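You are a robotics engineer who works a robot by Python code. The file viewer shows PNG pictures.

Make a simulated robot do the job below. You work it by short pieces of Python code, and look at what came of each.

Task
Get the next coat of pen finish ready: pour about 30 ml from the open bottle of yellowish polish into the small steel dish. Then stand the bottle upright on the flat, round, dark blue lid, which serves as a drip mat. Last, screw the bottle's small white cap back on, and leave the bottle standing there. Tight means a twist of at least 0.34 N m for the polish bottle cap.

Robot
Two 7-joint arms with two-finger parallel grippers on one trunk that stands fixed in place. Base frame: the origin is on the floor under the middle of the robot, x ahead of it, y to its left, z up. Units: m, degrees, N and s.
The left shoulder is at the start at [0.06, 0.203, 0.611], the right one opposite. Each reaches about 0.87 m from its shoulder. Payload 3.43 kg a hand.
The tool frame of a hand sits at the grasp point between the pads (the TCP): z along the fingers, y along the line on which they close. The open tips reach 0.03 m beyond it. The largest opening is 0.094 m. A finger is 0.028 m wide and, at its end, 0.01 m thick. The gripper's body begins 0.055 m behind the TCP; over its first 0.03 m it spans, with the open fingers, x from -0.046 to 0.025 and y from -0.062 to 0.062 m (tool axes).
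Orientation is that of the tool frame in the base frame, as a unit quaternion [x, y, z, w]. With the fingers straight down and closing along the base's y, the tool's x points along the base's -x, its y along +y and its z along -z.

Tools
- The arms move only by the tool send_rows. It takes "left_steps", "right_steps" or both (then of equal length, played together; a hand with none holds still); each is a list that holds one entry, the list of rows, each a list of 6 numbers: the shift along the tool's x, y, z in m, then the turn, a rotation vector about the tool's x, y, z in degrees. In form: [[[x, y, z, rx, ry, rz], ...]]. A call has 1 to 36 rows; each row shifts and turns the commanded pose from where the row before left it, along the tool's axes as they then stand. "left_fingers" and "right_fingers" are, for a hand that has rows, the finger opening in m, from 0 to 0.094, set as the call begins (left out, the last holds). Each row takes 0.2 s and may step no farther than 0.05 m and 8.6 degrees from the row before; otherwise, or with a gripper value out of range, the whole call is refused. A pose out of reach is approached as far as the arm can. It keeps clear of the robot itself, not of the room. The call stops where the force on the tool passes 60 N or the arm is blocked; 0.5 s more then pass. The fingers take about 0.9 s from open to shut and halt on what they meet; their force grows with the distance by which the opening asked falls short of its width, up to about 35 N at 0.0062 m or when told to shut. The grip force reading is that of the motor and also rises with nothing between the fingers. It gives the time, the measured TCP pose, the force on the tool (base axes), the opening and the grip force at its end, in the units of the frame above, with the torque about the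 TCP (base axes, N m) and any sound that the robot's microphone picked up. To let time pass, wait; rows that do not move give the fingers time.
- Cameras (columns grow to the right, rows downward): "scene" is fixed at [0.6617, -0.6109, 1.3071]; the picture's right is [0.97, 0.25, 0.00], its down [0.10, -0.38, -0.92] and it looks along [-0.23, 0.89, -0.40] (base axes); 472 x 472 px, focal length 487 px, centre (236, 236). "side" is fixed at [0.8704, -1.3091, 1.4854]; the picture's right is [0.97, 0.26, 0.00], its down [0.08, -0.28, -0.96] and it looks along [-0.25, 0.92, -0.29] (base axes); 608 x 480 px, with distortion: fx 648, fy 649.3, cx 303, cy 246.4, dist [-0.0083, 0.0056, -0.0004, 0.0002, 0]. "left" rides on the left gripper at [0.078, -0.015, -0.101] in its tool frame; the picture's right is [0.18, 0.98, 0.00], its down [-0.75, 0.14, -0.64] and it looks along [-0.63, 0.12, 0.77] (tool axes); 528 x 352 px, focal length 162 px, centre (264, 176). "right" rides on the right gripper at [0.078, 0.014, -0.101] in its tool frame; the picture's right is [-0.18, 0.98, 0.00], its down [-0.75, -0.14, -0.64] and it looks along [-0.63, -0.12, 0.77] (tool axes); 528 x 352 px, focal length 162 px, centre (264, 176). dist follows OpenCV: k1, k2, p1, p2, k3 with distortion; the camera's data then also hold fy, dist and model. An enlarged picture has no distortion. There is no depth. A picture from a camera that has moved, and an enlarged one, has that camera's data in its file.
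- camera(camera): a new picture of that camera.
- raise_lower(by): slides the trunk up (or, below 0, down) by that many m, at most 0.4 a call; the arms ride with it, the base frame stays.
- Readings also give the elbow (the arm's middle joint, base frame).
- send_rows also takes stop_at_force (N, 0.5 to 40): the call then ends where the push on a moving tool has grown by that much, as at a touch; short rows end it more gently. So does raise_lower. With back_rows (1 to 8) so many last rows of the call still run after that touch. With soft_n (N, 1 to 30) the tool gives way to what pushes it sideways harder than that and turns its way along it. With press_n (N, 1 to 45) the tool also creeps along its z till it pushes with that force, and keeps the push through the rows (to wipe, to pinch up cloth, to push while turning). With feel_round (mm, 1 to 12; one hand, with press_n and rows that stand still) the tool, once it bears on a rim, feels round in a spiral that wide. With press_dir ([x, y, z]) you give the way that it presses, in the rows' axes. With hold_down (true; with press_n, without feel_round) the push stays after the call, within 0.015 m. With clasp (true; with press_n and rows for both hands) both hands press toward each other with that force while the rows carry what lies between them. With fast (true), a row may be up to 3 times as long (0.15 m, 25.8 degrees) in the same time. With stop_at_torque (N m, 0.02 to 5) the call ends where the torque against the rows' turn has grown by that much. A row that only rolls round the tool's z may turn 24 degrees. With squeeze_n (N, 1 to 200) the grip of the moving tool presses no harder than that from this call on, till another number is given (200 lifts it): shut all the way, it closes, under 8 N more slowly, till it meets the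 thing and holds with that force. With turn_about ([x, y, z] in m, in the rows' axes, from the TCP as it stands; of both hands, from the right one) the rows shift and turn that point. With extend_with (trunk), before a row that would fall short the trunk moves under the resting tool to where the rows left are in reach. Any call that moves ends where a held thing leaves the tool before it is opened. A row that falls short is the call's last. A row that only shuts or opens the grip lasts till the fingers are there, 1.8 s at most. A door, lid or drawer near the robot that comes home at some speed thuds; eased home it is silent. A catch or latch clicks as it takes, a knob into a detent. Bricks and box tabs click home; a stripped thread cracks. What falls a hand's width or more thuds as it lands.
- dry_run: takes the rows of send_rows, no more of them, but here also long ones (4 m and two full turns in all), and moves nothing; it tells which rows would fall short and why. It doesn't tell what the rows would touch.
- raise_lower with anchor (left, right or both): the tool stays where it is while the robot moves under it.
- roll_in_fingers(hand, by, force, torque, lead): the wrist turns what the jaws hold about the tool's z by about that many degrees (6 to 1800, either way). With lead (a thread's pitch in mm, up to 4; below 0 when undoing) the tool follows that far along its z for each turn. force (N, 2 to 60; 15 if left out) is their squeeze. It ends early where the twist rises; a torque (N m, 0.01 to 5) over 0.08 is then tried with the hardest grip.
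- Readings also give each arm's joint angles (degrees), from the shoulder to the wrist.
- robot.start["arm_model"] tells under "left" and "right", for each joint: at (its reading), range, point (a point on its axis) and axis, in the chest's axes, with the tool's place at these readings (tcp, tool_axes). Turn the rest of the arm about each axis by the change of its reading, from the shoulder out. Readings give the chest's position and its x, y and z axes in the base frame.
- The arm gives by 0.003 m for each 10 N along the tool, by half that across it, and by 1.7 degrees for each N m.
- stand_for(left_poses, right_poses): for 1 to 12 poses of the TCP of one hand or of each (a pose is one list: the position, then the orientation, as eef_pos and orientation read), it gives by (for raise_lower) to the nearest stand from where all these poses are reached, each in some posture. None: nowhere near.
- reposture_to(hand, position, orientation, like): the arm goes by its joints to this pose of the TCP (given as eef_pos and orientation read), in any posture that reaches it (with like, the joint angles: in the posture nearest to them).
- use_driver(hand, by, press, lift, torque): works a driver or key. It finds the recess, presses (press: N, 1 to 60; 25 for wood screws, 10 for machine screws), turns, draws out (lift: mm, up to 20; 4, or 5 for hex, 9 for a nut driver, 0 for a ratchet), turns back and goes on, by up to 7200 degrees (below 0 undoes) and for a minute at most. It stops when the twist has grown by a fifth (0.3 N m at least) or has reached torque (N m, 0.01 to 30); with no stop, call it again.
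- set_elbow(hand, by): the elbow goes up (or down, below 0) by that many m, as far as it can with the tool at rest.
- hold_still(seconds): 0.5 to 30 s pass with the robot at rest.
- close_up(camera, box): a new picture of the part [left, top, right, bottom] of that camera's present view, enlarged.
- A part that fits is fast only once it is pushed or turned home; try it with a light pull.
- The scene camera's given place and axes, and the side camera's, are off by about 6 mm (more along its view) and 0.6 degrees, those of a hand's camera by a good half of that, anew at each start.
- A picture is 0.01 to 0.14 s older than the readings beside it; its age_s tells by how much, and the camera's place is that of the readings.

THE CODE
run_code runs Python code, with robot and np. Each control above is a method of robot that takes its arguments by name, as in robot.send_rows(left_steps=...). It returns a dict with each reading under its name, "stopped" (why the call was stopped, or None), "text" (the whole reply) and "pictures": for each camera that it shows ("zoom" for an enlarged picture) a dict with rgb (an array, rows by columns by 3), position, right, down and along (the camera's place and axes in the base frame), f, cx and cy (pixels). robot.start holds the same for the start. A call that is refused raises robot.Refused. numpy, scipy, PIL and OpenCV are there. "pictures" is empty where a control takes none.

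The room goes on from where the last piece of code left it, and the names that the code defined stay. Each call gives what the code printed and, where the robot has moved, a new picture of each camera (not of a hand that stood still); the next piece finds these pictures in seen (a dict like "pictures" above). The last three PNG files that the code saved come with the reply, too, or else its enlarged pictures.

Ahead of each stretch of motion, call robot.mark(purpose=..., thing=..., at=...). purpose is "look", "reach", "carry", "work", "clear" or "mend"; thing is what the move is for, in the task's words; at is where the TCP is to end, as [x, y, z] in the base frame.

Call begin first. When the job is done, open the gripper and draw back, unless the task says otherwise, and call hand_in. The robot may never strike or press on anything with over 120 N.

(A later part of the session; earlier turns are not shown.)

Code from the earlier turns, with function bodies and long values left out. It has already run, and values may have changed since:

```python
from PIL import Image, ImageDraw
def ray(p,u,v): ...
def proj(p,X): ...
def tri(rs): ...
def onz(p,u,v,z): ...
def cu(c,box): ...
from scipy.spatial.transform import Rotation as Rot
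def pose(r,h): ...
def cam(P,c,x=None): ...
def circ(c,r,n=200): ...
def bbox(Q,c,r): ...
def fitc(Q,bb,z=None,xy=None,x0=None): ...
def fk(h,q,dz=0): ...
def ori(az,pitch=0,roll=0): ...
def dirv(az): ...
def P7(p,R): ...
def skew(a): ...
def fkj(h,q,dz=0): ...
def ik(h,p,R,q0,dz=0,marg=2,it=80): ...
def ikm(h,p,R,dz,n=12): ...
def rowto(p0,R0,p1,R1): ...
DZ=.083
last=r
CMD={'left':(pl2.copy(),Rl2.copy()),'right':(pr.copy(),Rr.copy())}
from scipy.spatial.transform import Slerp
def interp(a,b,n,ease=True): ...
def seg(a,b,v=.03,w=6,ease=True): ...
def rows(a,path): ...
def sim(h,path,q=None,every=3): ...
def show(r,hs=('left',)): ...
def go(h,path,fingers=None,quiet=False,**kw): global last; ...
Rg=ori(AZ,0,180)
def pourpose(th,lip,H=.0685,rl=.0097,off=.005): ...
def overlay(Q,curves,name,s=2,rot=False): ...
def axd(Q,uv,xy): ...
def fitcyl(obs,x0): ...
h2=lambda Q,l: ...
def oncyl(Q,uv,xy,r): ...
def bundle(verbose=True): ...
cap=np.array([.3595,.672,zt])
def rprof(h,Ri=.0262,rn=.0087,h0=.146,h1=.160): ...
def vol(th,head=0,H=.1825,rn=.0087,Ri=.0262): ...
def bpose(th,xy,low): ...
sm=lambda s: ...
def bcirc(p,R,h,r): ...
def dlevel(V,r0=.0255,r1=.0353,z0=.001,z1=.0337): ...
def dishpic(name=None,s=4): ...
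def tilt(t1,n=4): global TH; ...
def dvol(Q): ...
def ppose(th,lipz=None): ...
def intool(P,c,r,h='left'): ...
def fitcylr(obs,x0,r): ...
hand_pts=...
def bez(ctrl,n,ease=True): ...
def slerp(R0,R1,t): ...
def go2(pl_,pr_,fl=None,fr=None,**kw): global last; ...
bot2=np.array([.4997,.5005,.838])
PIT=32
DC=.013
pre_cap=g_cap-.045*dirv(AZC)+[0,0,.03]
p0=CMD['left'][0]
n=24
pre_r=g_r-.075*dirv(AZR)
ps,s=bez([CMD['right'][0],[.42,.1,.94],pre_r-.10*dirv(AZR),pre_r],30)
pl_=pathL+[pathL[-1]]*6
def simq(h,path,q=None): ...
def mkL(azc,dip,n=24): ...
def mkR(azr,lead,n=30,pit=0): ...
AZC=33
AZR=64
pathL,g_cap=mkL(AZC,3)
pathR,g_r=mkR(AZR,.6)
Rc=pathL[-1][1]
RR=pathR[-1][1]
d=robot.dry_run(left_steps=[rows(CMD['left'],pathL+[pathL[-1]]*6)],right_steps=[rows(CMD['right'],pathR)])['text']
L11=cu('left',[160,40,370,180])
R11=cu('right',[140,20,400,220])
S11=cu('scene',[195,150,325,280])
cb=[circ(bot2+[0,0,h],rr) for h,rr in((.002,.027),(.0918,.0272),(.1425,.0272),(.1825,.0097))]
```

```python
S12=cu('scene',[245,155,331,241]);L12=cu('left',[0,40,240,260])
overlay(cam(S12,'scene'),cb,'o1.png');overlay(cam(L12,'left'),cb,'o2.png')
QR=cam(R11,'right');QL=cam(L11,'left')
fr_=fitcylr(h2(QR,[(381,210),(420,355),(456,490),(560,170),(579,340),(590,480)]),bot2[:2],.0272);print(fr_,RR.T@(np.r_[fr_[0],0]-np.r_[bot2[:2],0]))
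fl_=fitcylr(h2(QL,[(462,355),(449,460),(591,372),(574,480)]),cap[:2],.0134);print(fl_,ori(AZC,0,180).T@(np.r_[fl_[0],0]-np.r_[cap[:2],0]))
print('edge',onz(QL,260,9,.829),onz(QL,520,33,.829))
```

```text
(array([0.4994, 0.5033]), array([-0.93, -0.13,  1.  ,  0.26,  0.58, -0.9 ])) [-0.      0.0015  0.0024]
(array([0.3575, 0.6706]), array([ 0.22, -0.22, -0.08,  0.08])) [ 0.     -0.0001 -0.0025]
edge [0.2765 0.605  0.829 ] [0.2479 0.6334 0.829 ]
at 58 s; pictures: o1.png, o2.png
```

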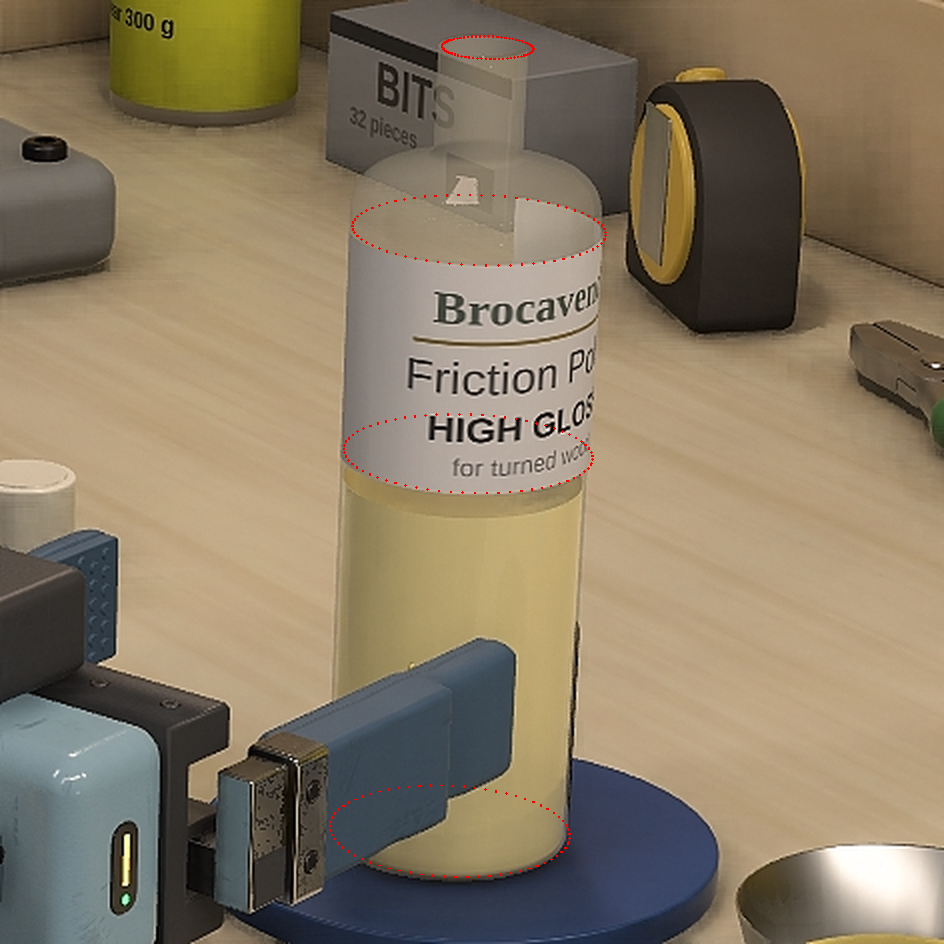

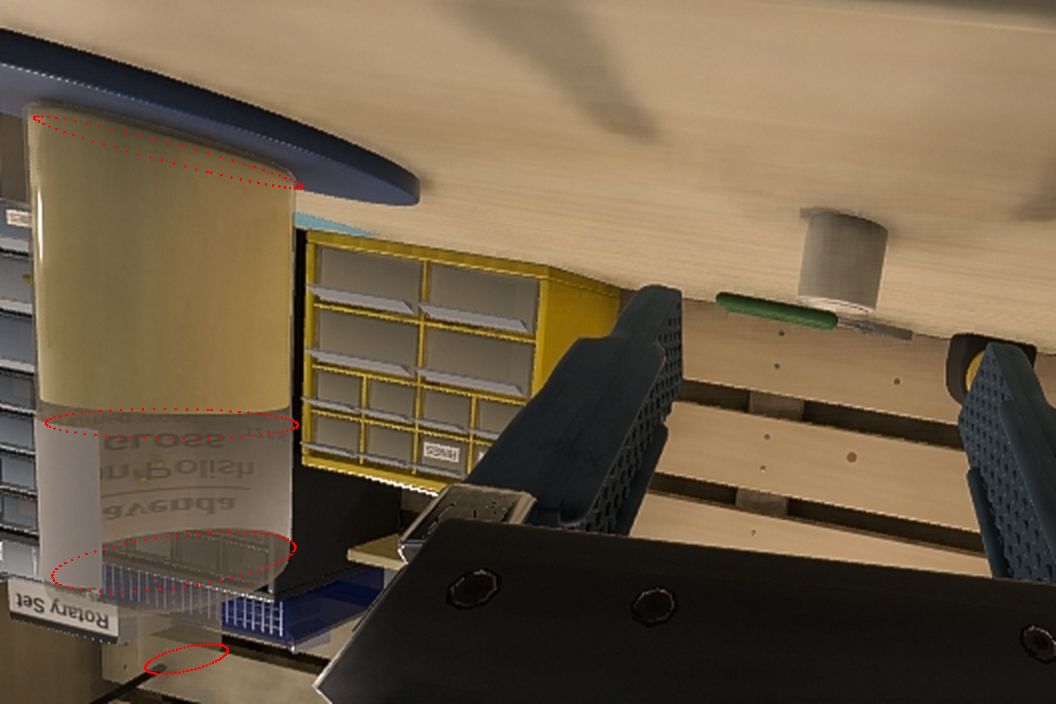

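```python
g_cap=g_cap+[0,0,-.001]-.0005*dirv(AZC);g_r=g_r+.001*dirv(AZR+90)+.001*dirv(AZR)
robot.mark(purpose='reach',thing='white cap (left hand), polish bottle (right hand)',at=[float(v) for v in g_cap])
go2(interp(CMD['left'],(g_cap,Rc),8),interp(CMD['right'],(g_r,RR),8),fl=.046,fr=.074)
r_d=last
L13=cu('left',[160,40,370,180]);R13=cu('right',[140,20,400,220]);S13=cu('scene',[195,150,325,280])
overlay(cam(L13,'left'),[circ(cap,.0134),circ(cap+[0,0,.0255],.0134)],'o1.png')
overlay(cam(R13,'right'),cb,'o2.png');overlay(cam(S13,'scene'),cb,'o3.png')
p,R=pose(last,'left');print(R.T@(cap-p));p,R=pose(last,'right');print(R.T@(bot2-p))
```

```text
t 60.2 stopped None
left [0.3491 0.6633 0.8605] err mm [ 0.9 -1.3  1. ] deg [-0.04 -0.   -0.34] F [-0.8, -0.1, 0.7] M [-0.01, 0.0, 0.01] gap 0.0469 0.2 q [36.6, -13.4, -19.0, 101.3, 29.9, 25.3, -54.4] elbow [0.0153, 0.3034, 1.0231]
right [0.4895 0.487  0.8997] err mm [-3.6 -2.3 -0.3] deg [-0.11  0.03 -0.02] F [0.3, -0.3, 0.0] M [-0.05, 0.0, 0.03] gap 0.074 0.0 q [-56.0, 65.9, 6.4, 45.4, -32.8, -4.0, 16.7] elbow [0.2418, 0.0184, 0.8892]
  >> left joints allow a turn about the tool's z of: [190.0, -240.0]
  >> right joints allow a turn about the tool's z of: [350.0, -320.0]
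[0.0187 0.0017 0.0276]
[ 0.0617 -0.0032  0.0167]
at 60 s; pictures: scene, right, left, side, o1.png, o2.png, o3.png
```

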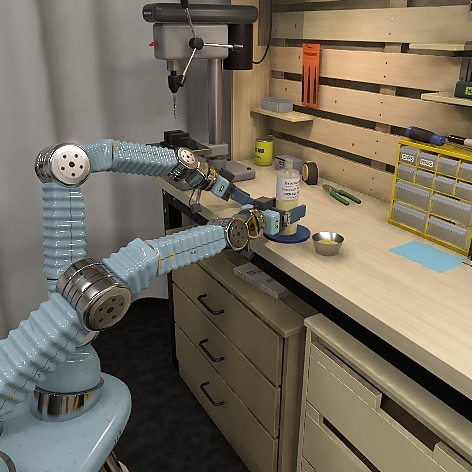

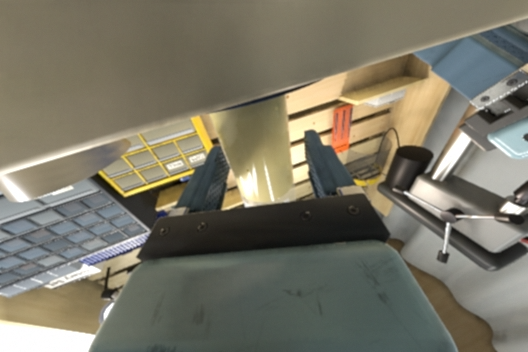

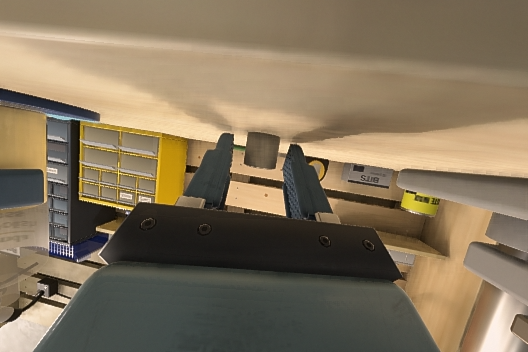

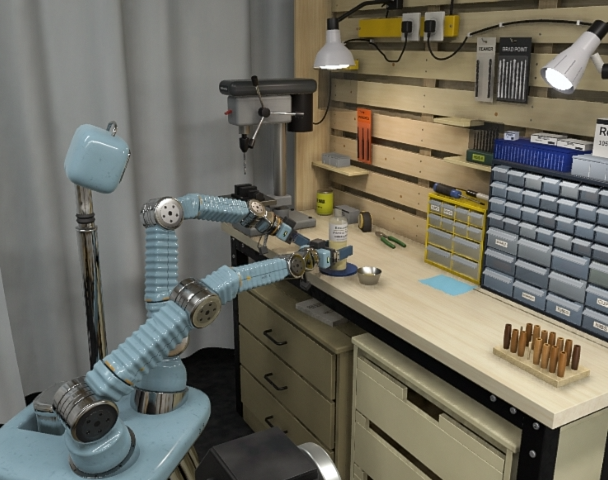

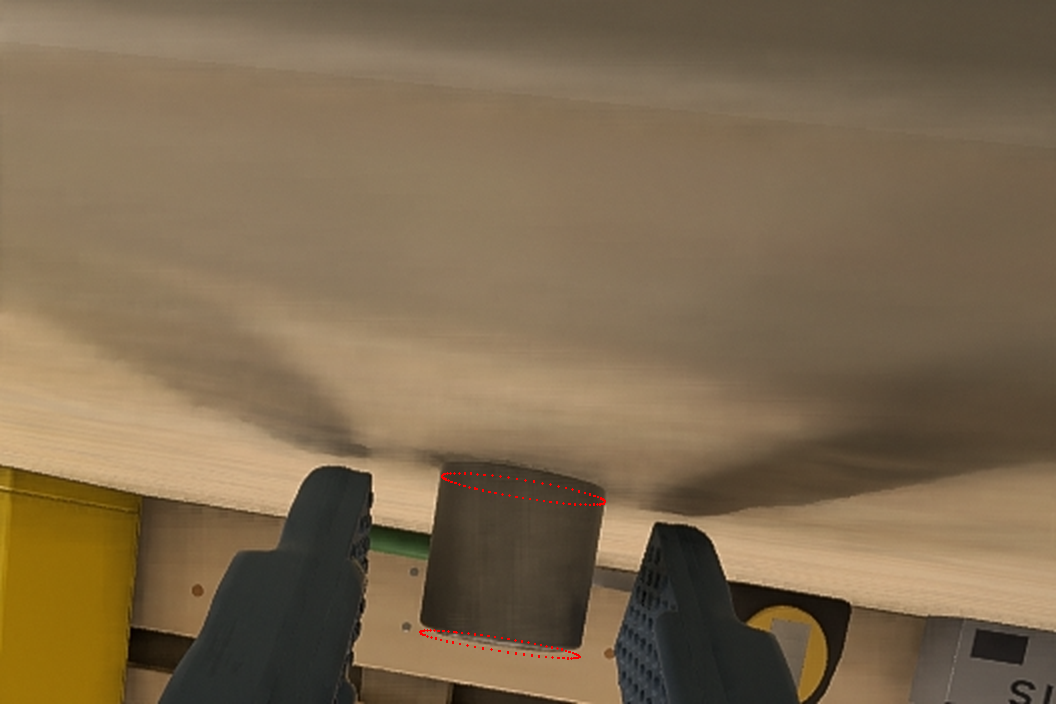

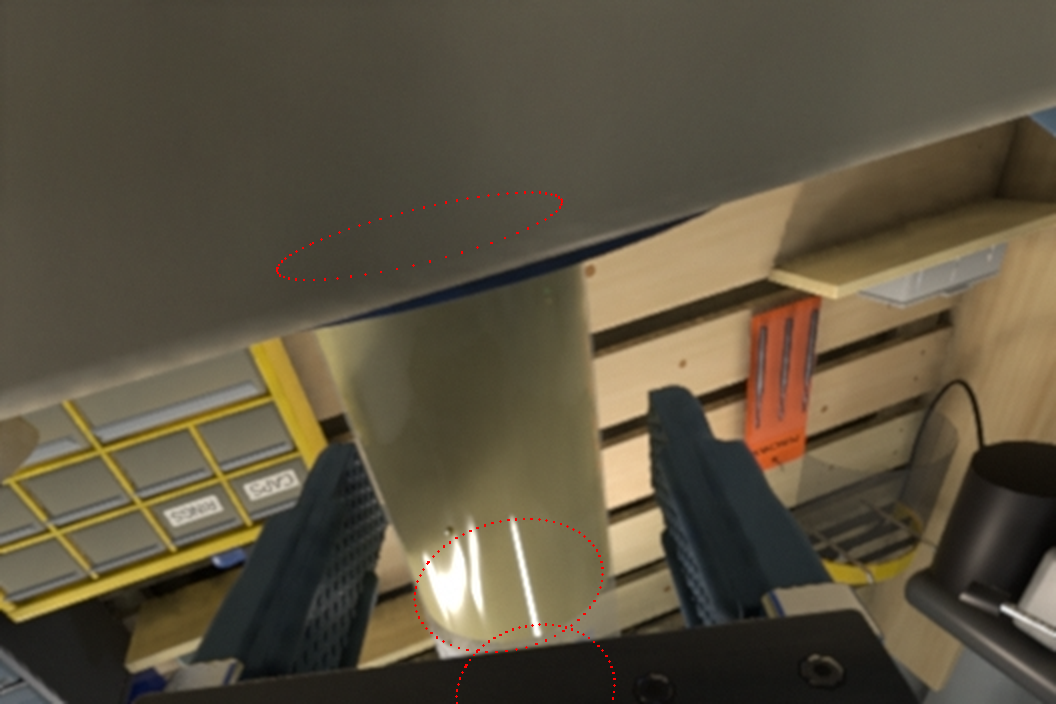

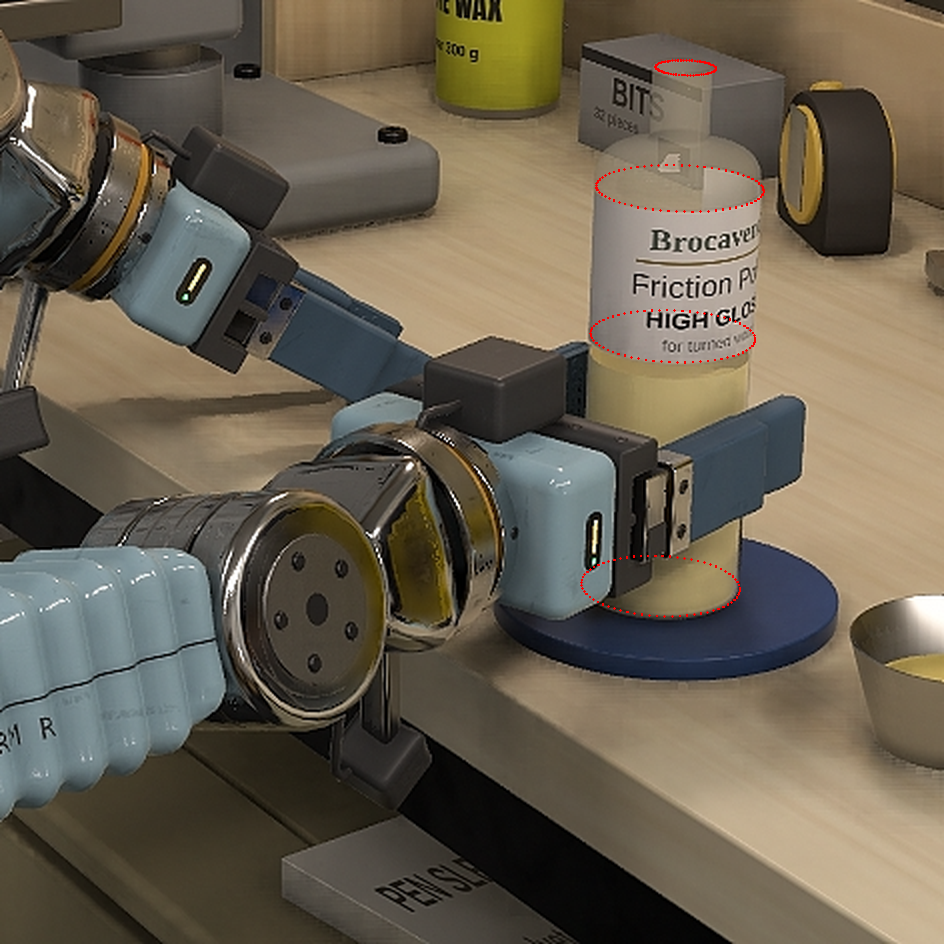

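```python
QR=cam(R13,'right');QL=cam(L13,'left')
fr_=fitcylr(h2(QR,[(318,335),(353,435),(390,530),(582,270),(596,410),(609,560)]),bot2[:2],.0272);p,R=pose(last,'right');yr=R.T@(np.r_[fr_[0],p[2]]-p);print(fr_,yr)
fl_=fitcylr(h2(QL,[(441,470),(421,615),(604,497),(583,638)]),cap[:2],.0134);p,R=pose(last,'left');yl=ori(AZC,0,180).T@(np.r_[fl_[0],p[2]]-p);print(fl_,yl)
a=(CMD['left'][0]+np.clip(yl[1],-.003,.003)*Rc[:,1],Rc);b=(CMD['right'][0]+np.clip(yr[1],-.003,.003)*RR[:,1],RR)
go2([a]*3,[b]*3,fl=0.,fr=0.,squeeze_n=30)
r_e=last
L14=cu('left',[200,100,320,180]);S14=cu('scene',[245,155,331,241])
overlay(cam(L14,'left'),[],'o1.png');overlay(cam(S14,'scene'),cb,'o2.png')
```

```text
(array([0.4978, 0.5016]), array([-0.7 ,  0.21,  0.48, -0.  ,  0.15, -0.16])) [-0.     -0.0011  0.0168]
(array([0.3589, 0.6713]), array([ 0.01, -0.02, -0.18,  0.18])) [-0.      0.0014  0.0125]
t 62.2 stopped None
left [0.3481 0.6644 0.8598] err mm [ 0.7 -1.4  0.3] deg [-0.3  -0.02 -0.37] F [0.1, -0.6, 0.0] M [0.01, -0.01, 0.04] gap 0.0261 27.8 q [36.4, -13.3, -19.3, 101.1, 30.1, 25.7, -54.6] elbow [0.0185, 0.3064, 1.0203]
right [0.4915 0.4879 0.8995] err mm [-2.6 -0.9 -0.5] deg [-0.11  0.03 -0.02] F [0.2, 0.3, -0.7] M [-0.03, 0.02, 0.0] gap 0.0527 27.3 q [-55.8, 66.1, 6.8, 45.0, -33.1, -3.8, 16.5] elbow [0.2422, 0.0208, 0.8884]
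  >> left joints allow a turn about the tool's z of: [190.0, -240.0]
  >> right joints allow a turn about the tool's z of: [350.0, -320.0]
at 62 s; pictures: scene, right, left, side, o1.png, o2.png
```

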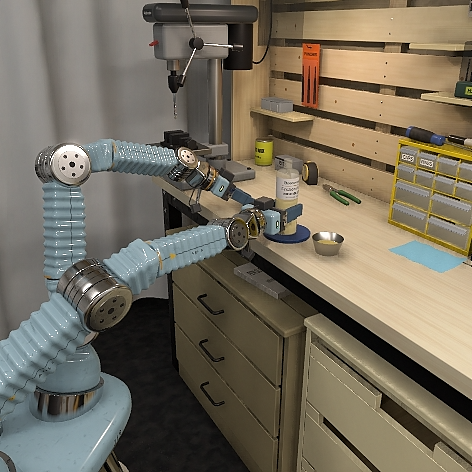

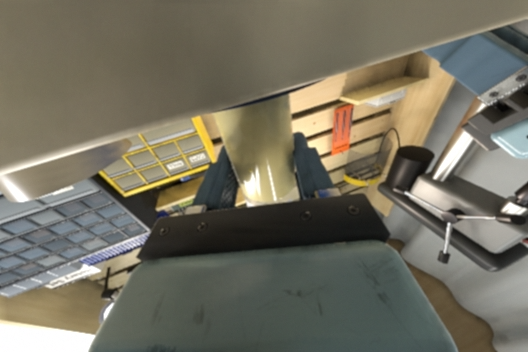

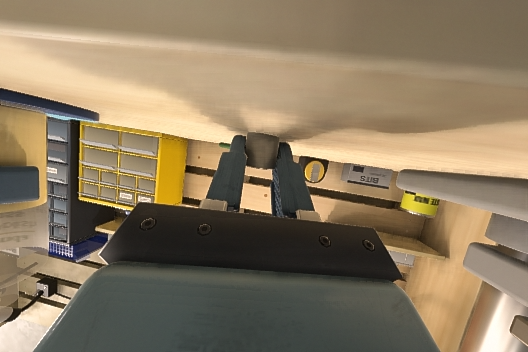

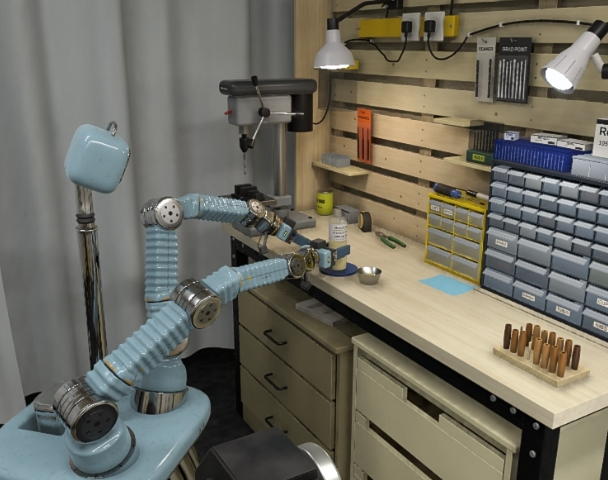

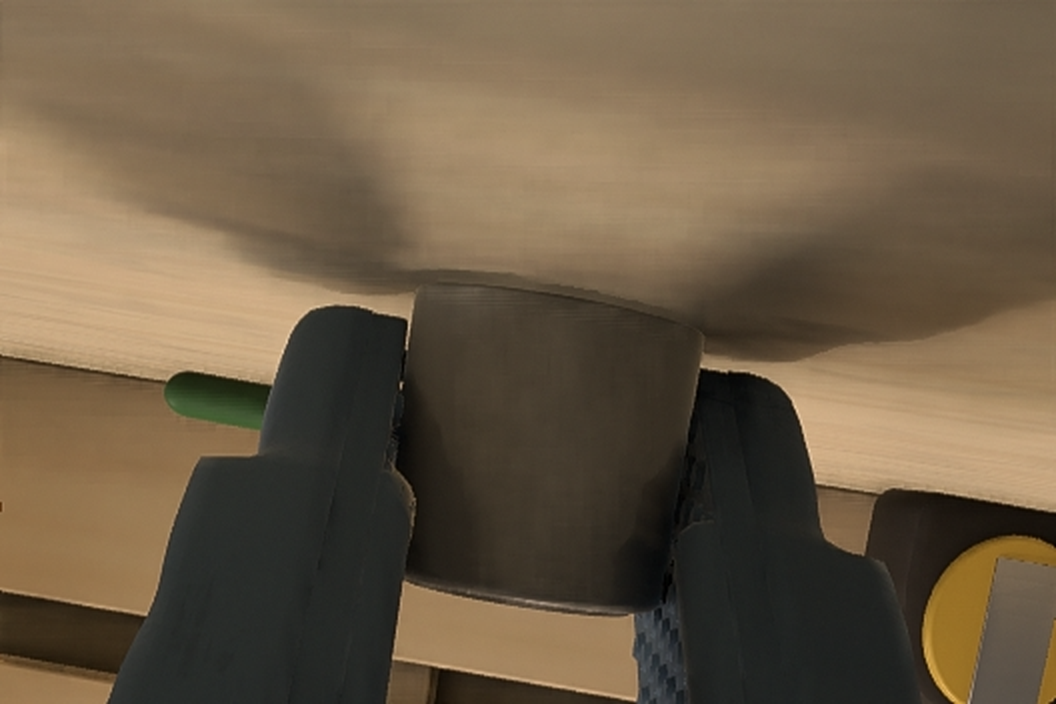

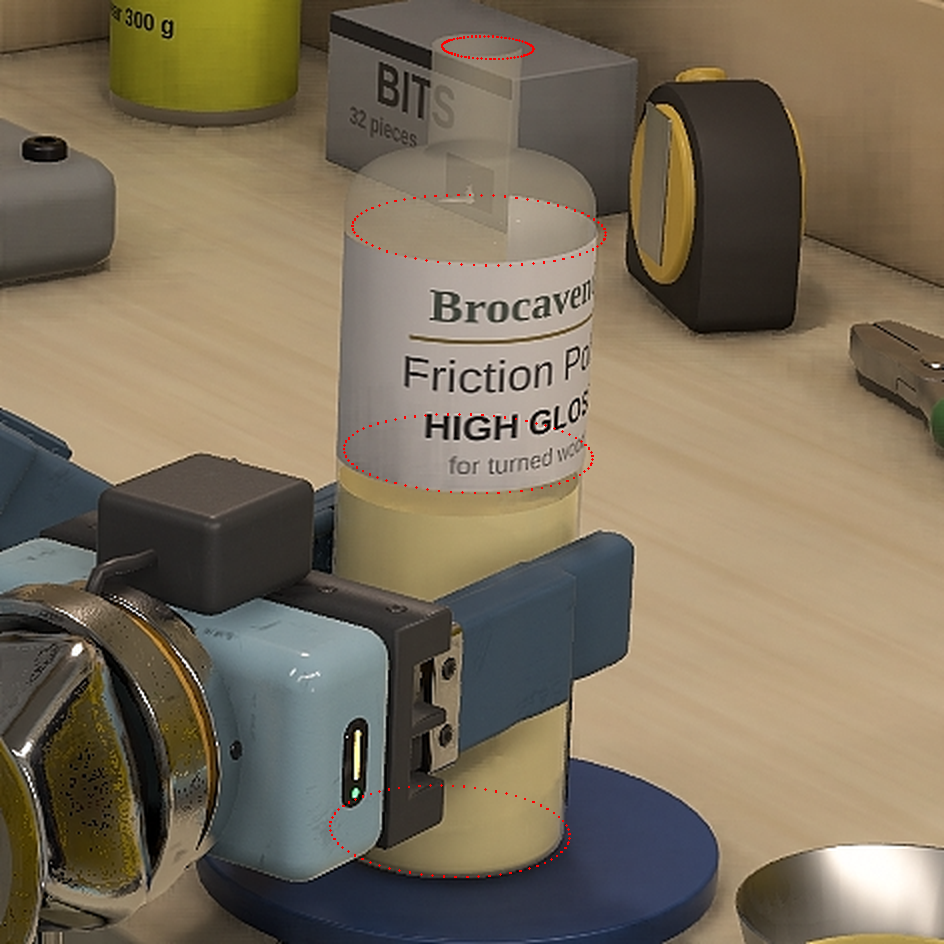

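```python
p,R=pose(last,'left')
def flat(P,r):
    Q=dict(cam(P,'left'));p,R=pose(r,'left');T=ori(0,PIT,180)@R.T
    Q['position']=T@(Q['position']-p)
    for k in('right','down','along'):Q[k]=T@Q[k]
    return Q
QF=flat(L14,last);f=fitcylr(h2(QF,[(414,295),(406,380),(703,340),(697,385)]),[.0125,0],.0134);print(f,oncyl(QF,(280,147.5),f[0],.0134),oncyl(QF,(265,303),f[0],.0134),QF['position'])
CAPB=ori(0,PIT,180).T@np.array([.0125,0,-.0315])
def cpose(az,c,pit=None):
    R=ori(az,PIT if pit is None else pit,180);return (np.array(c)-R@CAPB,R)
neck=np.array([.4978,.5005,1.0205])
A0=72
hov=cpose(A0,neck+[0,0,.008])
p0=CMD['left'][0]
ps,s=bez([p0,p0+[0,0,.12],p0+[.02,-.03,.235],hov[0]+[-.03,.04,.02],hov[0]],20)
pathC=[(p,ori(AZC+(A0-AZC)*sm((t-.2)/.8),PIT,180)) for p,t in zip(ps,s)]
q=sim('left',pathC)
print([(round(np.linalg.norm((p+R@CAPB-neck)[:2]),3),round((p+R@CAPB-neck)[2],3)) for p,R in pathC[-9:]])
arc=[cpose(a,neck-[0,0,.012]) for a in list(np.arange(A0,-30,-8.))+list(np.arange(-16,97,8.))]
sim('left',arc,q,every=2)
print(robot.dry_run(left_steps=[rows(CMD['left'],pathC[3::4]+arc)])['text'])
```

```text
(array([0.0128, 0.001 ]), array([ 0.17, -0.17, -0.06,  0.06])) [-0.0006 -0.0004 -0.0311] [-0.0006  0.0011 -0.0051] [-0.1217 -0.0095 -0.0157]
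0 [0.348 0.666 0.871] [ 38. -12. -18.  98.  28.  27. -52.] 0.0 elb [0.03 0.31 1.02] wr [0.2  0.57 0.98]
3 [0.35  0.662 0.926] [ 42. -13. -11.  90.  20.  34. -41.] 0.0 elb [0.03 0.3  1.02] wr [0.2  0.57 1.03]
6 [0.364 0.645 0.993] [ 47. -12.  -1.  79.   7.  43. -25.] 0.0 elb [0.04 0.3  1.02] wr [0.22 0.55 1.1 ]
9 [0.393 0.609 1.045] [ 55. -11.  20.  71. -19.  49.   6.] 0.0 elb [0.05 0.29 1.03] wr [0.27 0.49 1.15]
12 [0.434 0.561 1.069] [ 61.  -4.  50.  64. -55.  67.  40.] 0.0002 elb [0.09 0.31 1.02] wr [0.34 0.41 1.18]
15 [0.47  0.518 1.069] [ 42.  12.  63.  57. -89.  93.  55.] 0.0 elb [0.15 0.35 0.99] wr [0.41 0.36 1.18]
18 [0.491 0.493 1.062] [ 31.  17.  61.  54. -98. 100.  59.] 0.0 elb [0.18 0.35 0.98] wr [0.44 0.33 1.17]
19 [0.494 0.489 1.06 ] [ 30.  18.  61.  54. -98. 100.  60.] 0.0001 elb [0.18 0.35 0.98] wr [0.44 0.32 1.17]
[(np.float64(0.112), np.float64(0.012)), (np.float64(0.092), np.float64(0.017)), (np.float64(0.072), np.float64(0.019)), (np.float64(0.053), np.float64(0.019)), (np.float64(0.037), np.float64(0.017)), (np.float64(0.024), np.float64(0.015)), (np.float64(0.013), np.float64(0.012)), (np.float64(0.005), np.float64(0.01)), (np.float64(0.0), np.float64(0.008))]
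0 [0.494 0.489 1.04 ] [ 36.  16.  62.  61. -94.  98.  64.] 0.0 elb [0.17 0.35 0.98] wr [0.44 0.32 1.15]
2 [0.491 0.49  1.04 ] [ 60.   3.  68.  70. -71.  74.  54.] 0.0 elb [0.11 0.33 1.01] wr [0.39 0.35 1.15]
4 [0.488 0.492 1.04 ] [ 66.  -9.  53.  74. -37.  52.  28.] 0.0 elb [0.08 0.28 1.03] wr [0.36 0.38 1.15]
6 [0.486 0.495 1.04 ] [ 55.  -9.  35.  73. -13.  48.  -1.] 0.0001 elb [0.06 0.29 1.03] wr [0.33 0.42 1.15]
8 [0.485 0.499 1.04 ] [ 48.  -6.  23.  68.   8.  54. -28.] 0.0001 elb [0.07 0.31 1.02] wr [0.31 0.47 1.15]
10 [0.485 0.502 1.04 ] [ 47.   0.  18.  58.  22.  68. -47.] 0.0001 elb [0.1  0.34 1.01] wr [0.31 0.53 1.15]
12 [0.486 0.506 1.04 ] [ 47.  12.  18.  39.  28.  87. -55.] 0.0 elb [0.14 0.38 0.98] wr [0.33 0.58 1.15]
14 [0.485 0.502 1.04 ] [ 46.   0.  17.  58.  22.  68. -47.] 0.0001 elb [0.1  0.34 1.01] wr [0.31 0.53 1.15]
16 [0.485 0.499 1.04 ] [ 45.  -6.  21.  68.   8.  54. -28.] 0.0001 elb [0.07 0.31 1.02] wr [0.31 0.47 1.15]
18 [0.486 0.495 1.04 ] [ 50.  -9.  31.  73. -15.  48.   0.] 0.0001 elb [0.06 0.3  1.03] wr [0.33 0.42 1.15]
20 [0.488 0.492 1.04 ] [ 57.  -7.  47.  74. -41.  54.  30.] 0.0001 elb [0.07 0.29 1.03] wr [0.36 0.38 1.15]
22 [0.491 0.49  1.04 ] [ 57.   3.  65.  70. -71.  74.  54.] 0.0 elb [0.11 0.33 1.01] wr [0.39 0.35 1.15]
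24 [0.494 0.489 1.04 ] [ 38.  16.  65.  61. -96.  99.  64.] 0.0001 elb [0.17 0.36 0.98] wr [0.44 0.32 1.15]
26 [0.497 0.488 1.04 ] [  20.   27.   56.   46. -112.  113.   66.] 0.0001 elb [0.23 0.33 0.96] wr [0.49 0.31 1.15]
27 [0.499 0.488 1.04 ] [   6.   31.   35.   32. -110.  113.   64.] 0.0 elb [0.27 0.3  0.95] wr [0.52 0.32 1.15]
every row is in reach
at 62 s; pictures: scene, side
```

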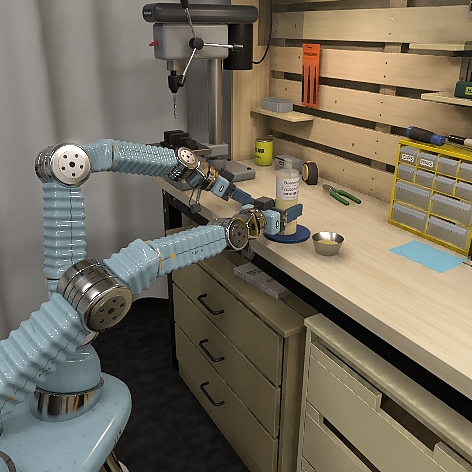

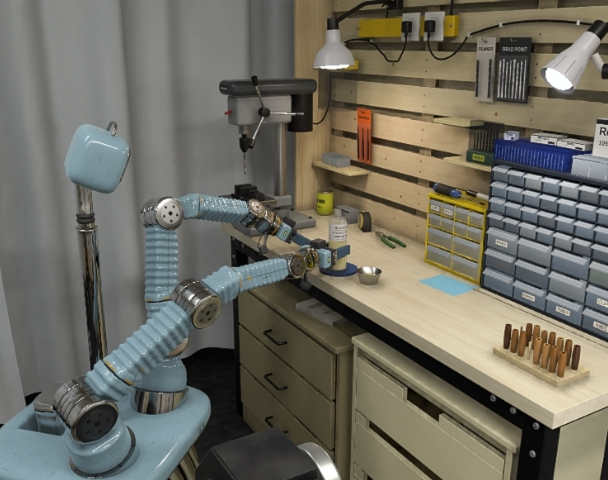

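```python
CAPB=ori(0,PIT,180).T@np.array([.0127,0.0003,-.0312])
A0=66
hov=cpose(A0,neck+[0,0,.008])
ps,s=bez([p0,p0+[0,0,.12],p0+[.02,-.03,.235],hov[0]+[-.03,.04,.02],hov[0]],20)
pathC=[(p,ori(AZC+(A0-AZC)*sm((t-.2)/.8),PIT,180)) for p,t in zip(ps,s)]
robot.mark(purpose='carry',thing='white cap onto the bottle neck',at=[float(v) for v in hov[0]-[0,0,.015]])
go('left',pathC)
def look(tag=''):
    global LC,SC,DC_
    LC=cu('left',[195,70,345,170]);SC=cu('scene',[250,118,329,197]);DC_=cu('side',[290,170,391,250])
    p,R=pose(last,'left');c=p+R@CAPB;print('cap bottom',c)
    cv=[circ(neck,.0097),circ(neck-[0,0,.02],.0097),circ(c,.0134)]
    overlay(cam(LC,'left'),cv,'o1.png')
    for P,c_,nm in ((SC,'scene','o2.png'),(DC_,'side','o3.png')):
        overlay(cam(P,c_),cv,nm,s=5);u,v=(proj(cam(P,c_),neck)[0]).round().astype(int)
        Image.open(nm).crop(((u-100)*5,(v-110)*5,(u+100)*5,(v+90)*5)).save(nm);print(nm,'origin',u-100,v-110)
look()
```

```text
t 66.5 stopped None
left [0.4945 0.486  1.0595] err mm [ 1.6 -2.8 -0.2] deg [ 0.24 -0.05 -0.08] F [0.4, -0.1, 0.8] M [-0.02, 0.0, 0.01] gap 0.0261 27.5 q [37.7, 11.2, 60.7, 61.1, -87.8, 92.4, 59.0] elbow [0.1463, 0.3426, 0.9948]
  >> left joints allow a turn about the tool's z of: [230.0, -110.0]
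cap bottom [0.4994 0.4978 1.0284]
o2.png origin 131 137
o3.png origin 191 124
at 67 s; pictures: scene, right, left, side, o1.png, o2.png, o3.png
```

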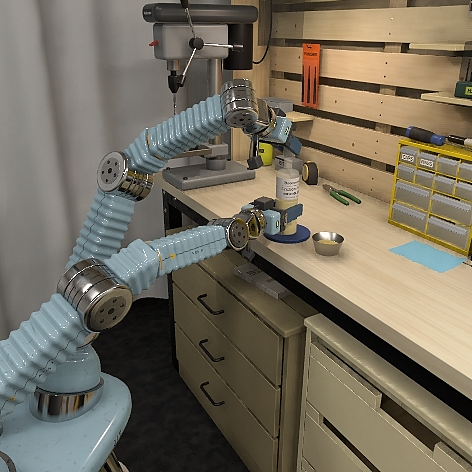

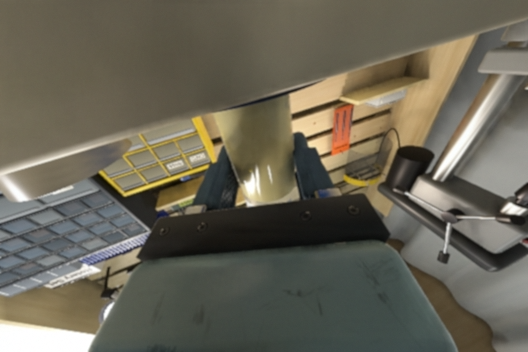

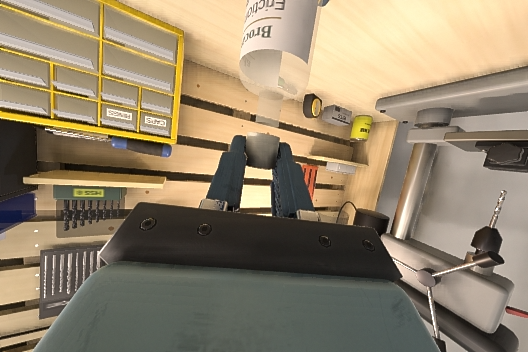

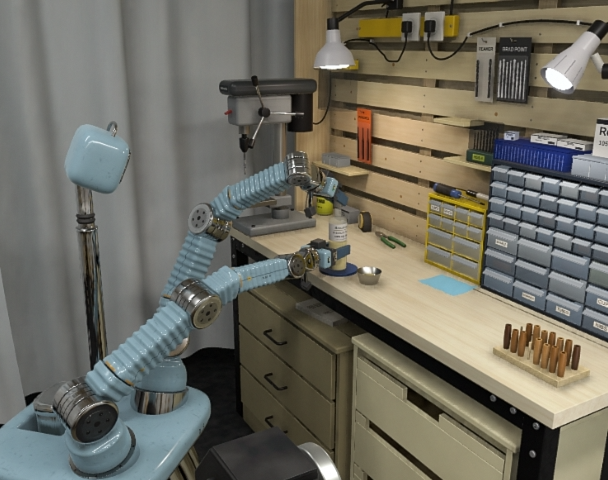

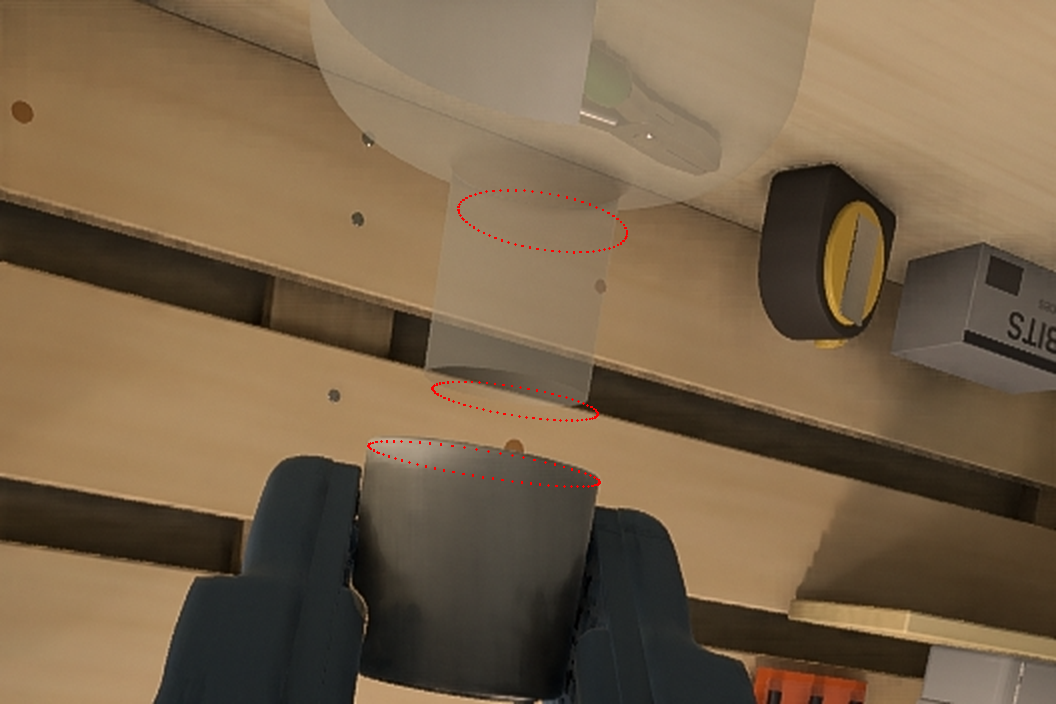

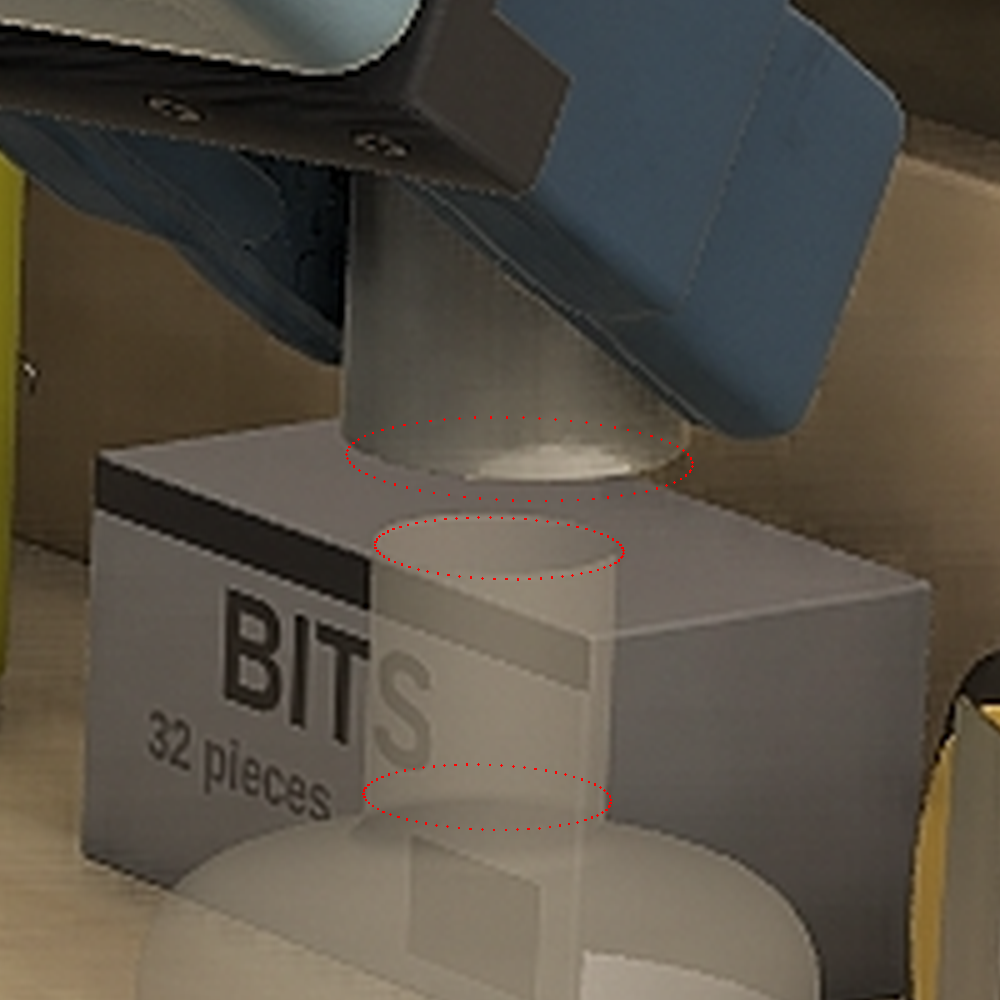

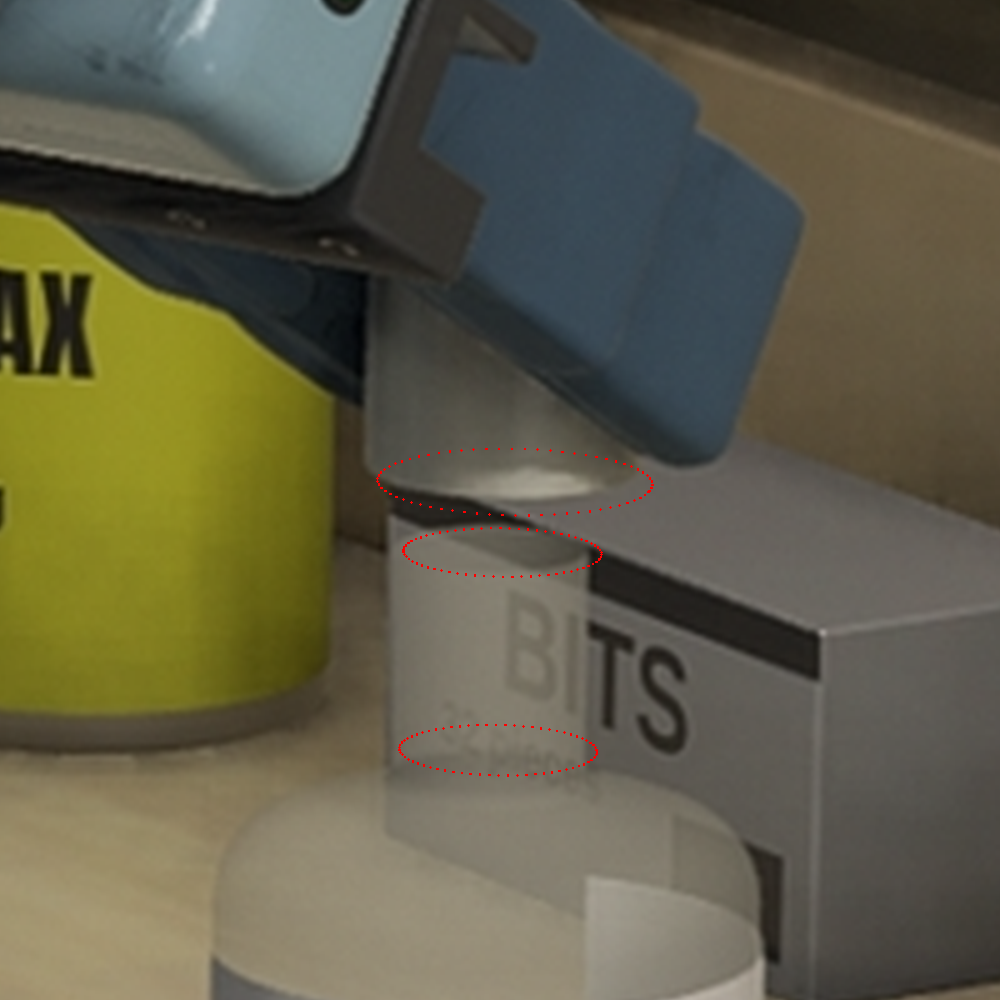

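```python
QL=cam(LC,'left');QS=cam(SC,'scene')
s5=lambda Q,o,l:[(Q,(o[0]+u/5,o[1]+v/5)) for u,v in l]
fn=fitcyl(h2(QL,[(426,365),(588,398)])+s5(QS,(131,137),[(371,580),(616,580)]),[.498,.5,.0097]);print('neck top',fn)
fn2=fitcyl(h2(QL,[(448,205),(614,230)])+s5(QS,(131,137),[(363,780),(607,780)]),[.498,.5,.0097]);print('neck base',fn2)
fcp=fitcyl(h2(QL,[(366,452),(599,487)])+s5(QS,(131,137),[(341,430),(688,440)]),[.498,.5,.0134]);print('cap',fcp)
print('offset',(fn[0]-fcp[0])[:2]*1000)
print('z cap',oncyl(QL,(243,221.5),fcp[0],.0134),oncyl(QS,(131+103,137+96.2),fcp[0],.0134))
print('z neck',oncyl(QL,(255,186),fn[0],.0095),oncyl(QS,(131+99,137+115),fn[0],.0095))
LB=cu('left',[180,0,390,140]);overlay(cam(LB,'left'),[circ(np.r_[fn[0][:2],z],.0272) for z in (.90,.93,.98)],'o1.png')
```

```text
neck top (array([0.498 , 0.4972, 0.0094]), array([-0.08, -0.11,  0.11,  0.08]))
neck base (array([0.4981, 0.4971, 0.0094]), array([-0.1 , -0.12,  0.12,  0.09]))
cap (array([0.4991, 0.4967, 0.0134]), array([-0.02, -0.02,  0.02,  0.02]))
offset [-1.1484  0.4652]
z cap [0.4947 0.484  1.0277] [0.5013 0.4835 1.0302]
z neck [0.4947 0.4882 1.0196] [0.4994 0.4878 1.0216]
at 67 s; pictures: o1.png
```

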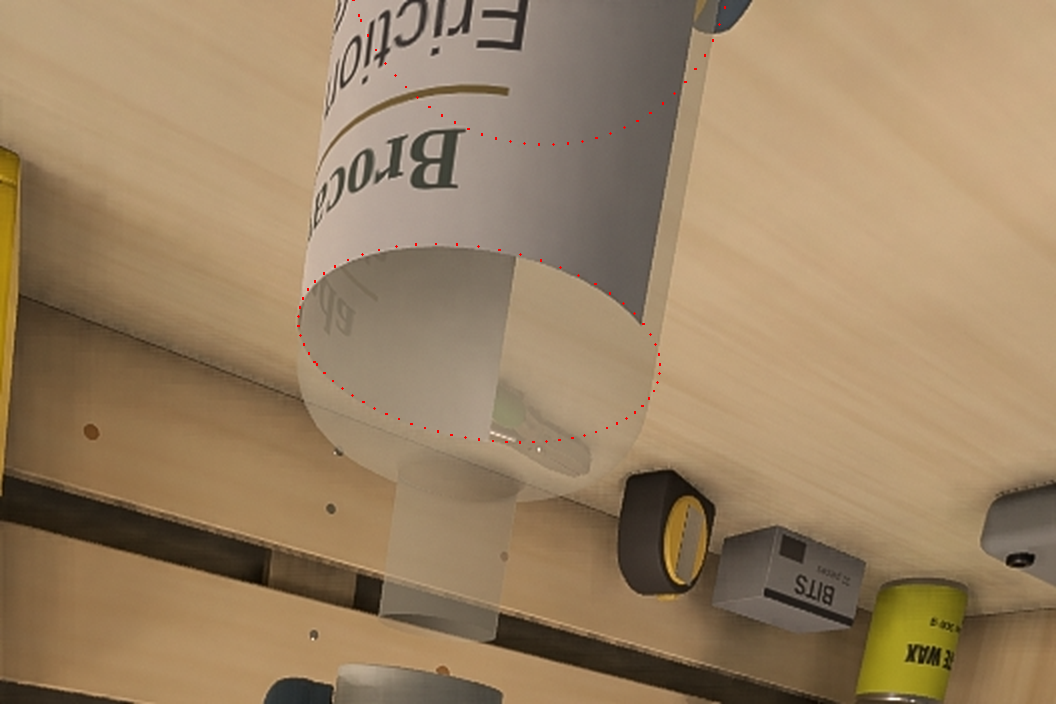

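```python
nc=neck+[-.00115,.0006,0]   # neck in commanded coordinates
path=[cpose(A0,nc+[0,0,z]) for z in np.arange(.005,-.0231,-.002)]
robot.mark(purpose='carry',thing='white cap onto the bottle neck',at=[float(v) for v in path[-4][0]])
go('left',path,stop_at_force=4)
show(last,('right',))
neck=np.array([.498,.4975,1.0205])
look()
```

```text
t 70.5 stopped stopped in row 15 (left hand): the force on the tool changed by as much as was asked; the commanded pose now lies on the row's line, as far along as the tool got
left [0.4925 0.4879 1.0297] err mm [ 0.7 -1.5  1. ] deg [ 0.08 -0.27 -0.12] F [1.5, 0.9, 1.7] M [0.03, -0.12, 0.01] gap 0.0261 27.4 q [44.7, 6.8, 59.7, 69.9, -81.6, 85.9, 64.2] elbow [0.1252, 0.3356, 1.0075]
  >> left joints allow a turn about the tool's z of: [230.0, -100.0]
  >> stopped in row 15 (left hand): the force on the tool changed by as much as was asked; the commanded pose now lies on the row's line, as far along as the tool got
t 70.5 stopped stopped in row 15 (left hand): the force on the tool changed by as much as was asked; the commanded pose now lies on the row's line, as far along as the tool got
right [0.4919 0.4877 0.8995] err mm [-2.2 -1.1 -0.5] deg [-0.11  0.03  0.35] F [-0.4, -1.6, -0.1] M [-0.01, -0.07, 0.03] gap 0.0527 27.9 q [-55.0, 66.3, 8.8, 44.8, -34.3, -3.3, 16.0] elbow [0.2438, 0.0203, 0.8871]
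  >> left joints allow a turn about the tool's z of: [230.0, -100.0]
  >> stopped in row 15 (left hand): the force on the tool changed by as much as was asked; the commanded pose now lies on the row's line, as far along as the tool got
cap bottom [0.4976 0.4997 0.9985]
o2.png origin 130 139
o3.png origin 191 126
at 70 s; pictures: scene, right, left, side, o1.png, o2.png, o3.png
```

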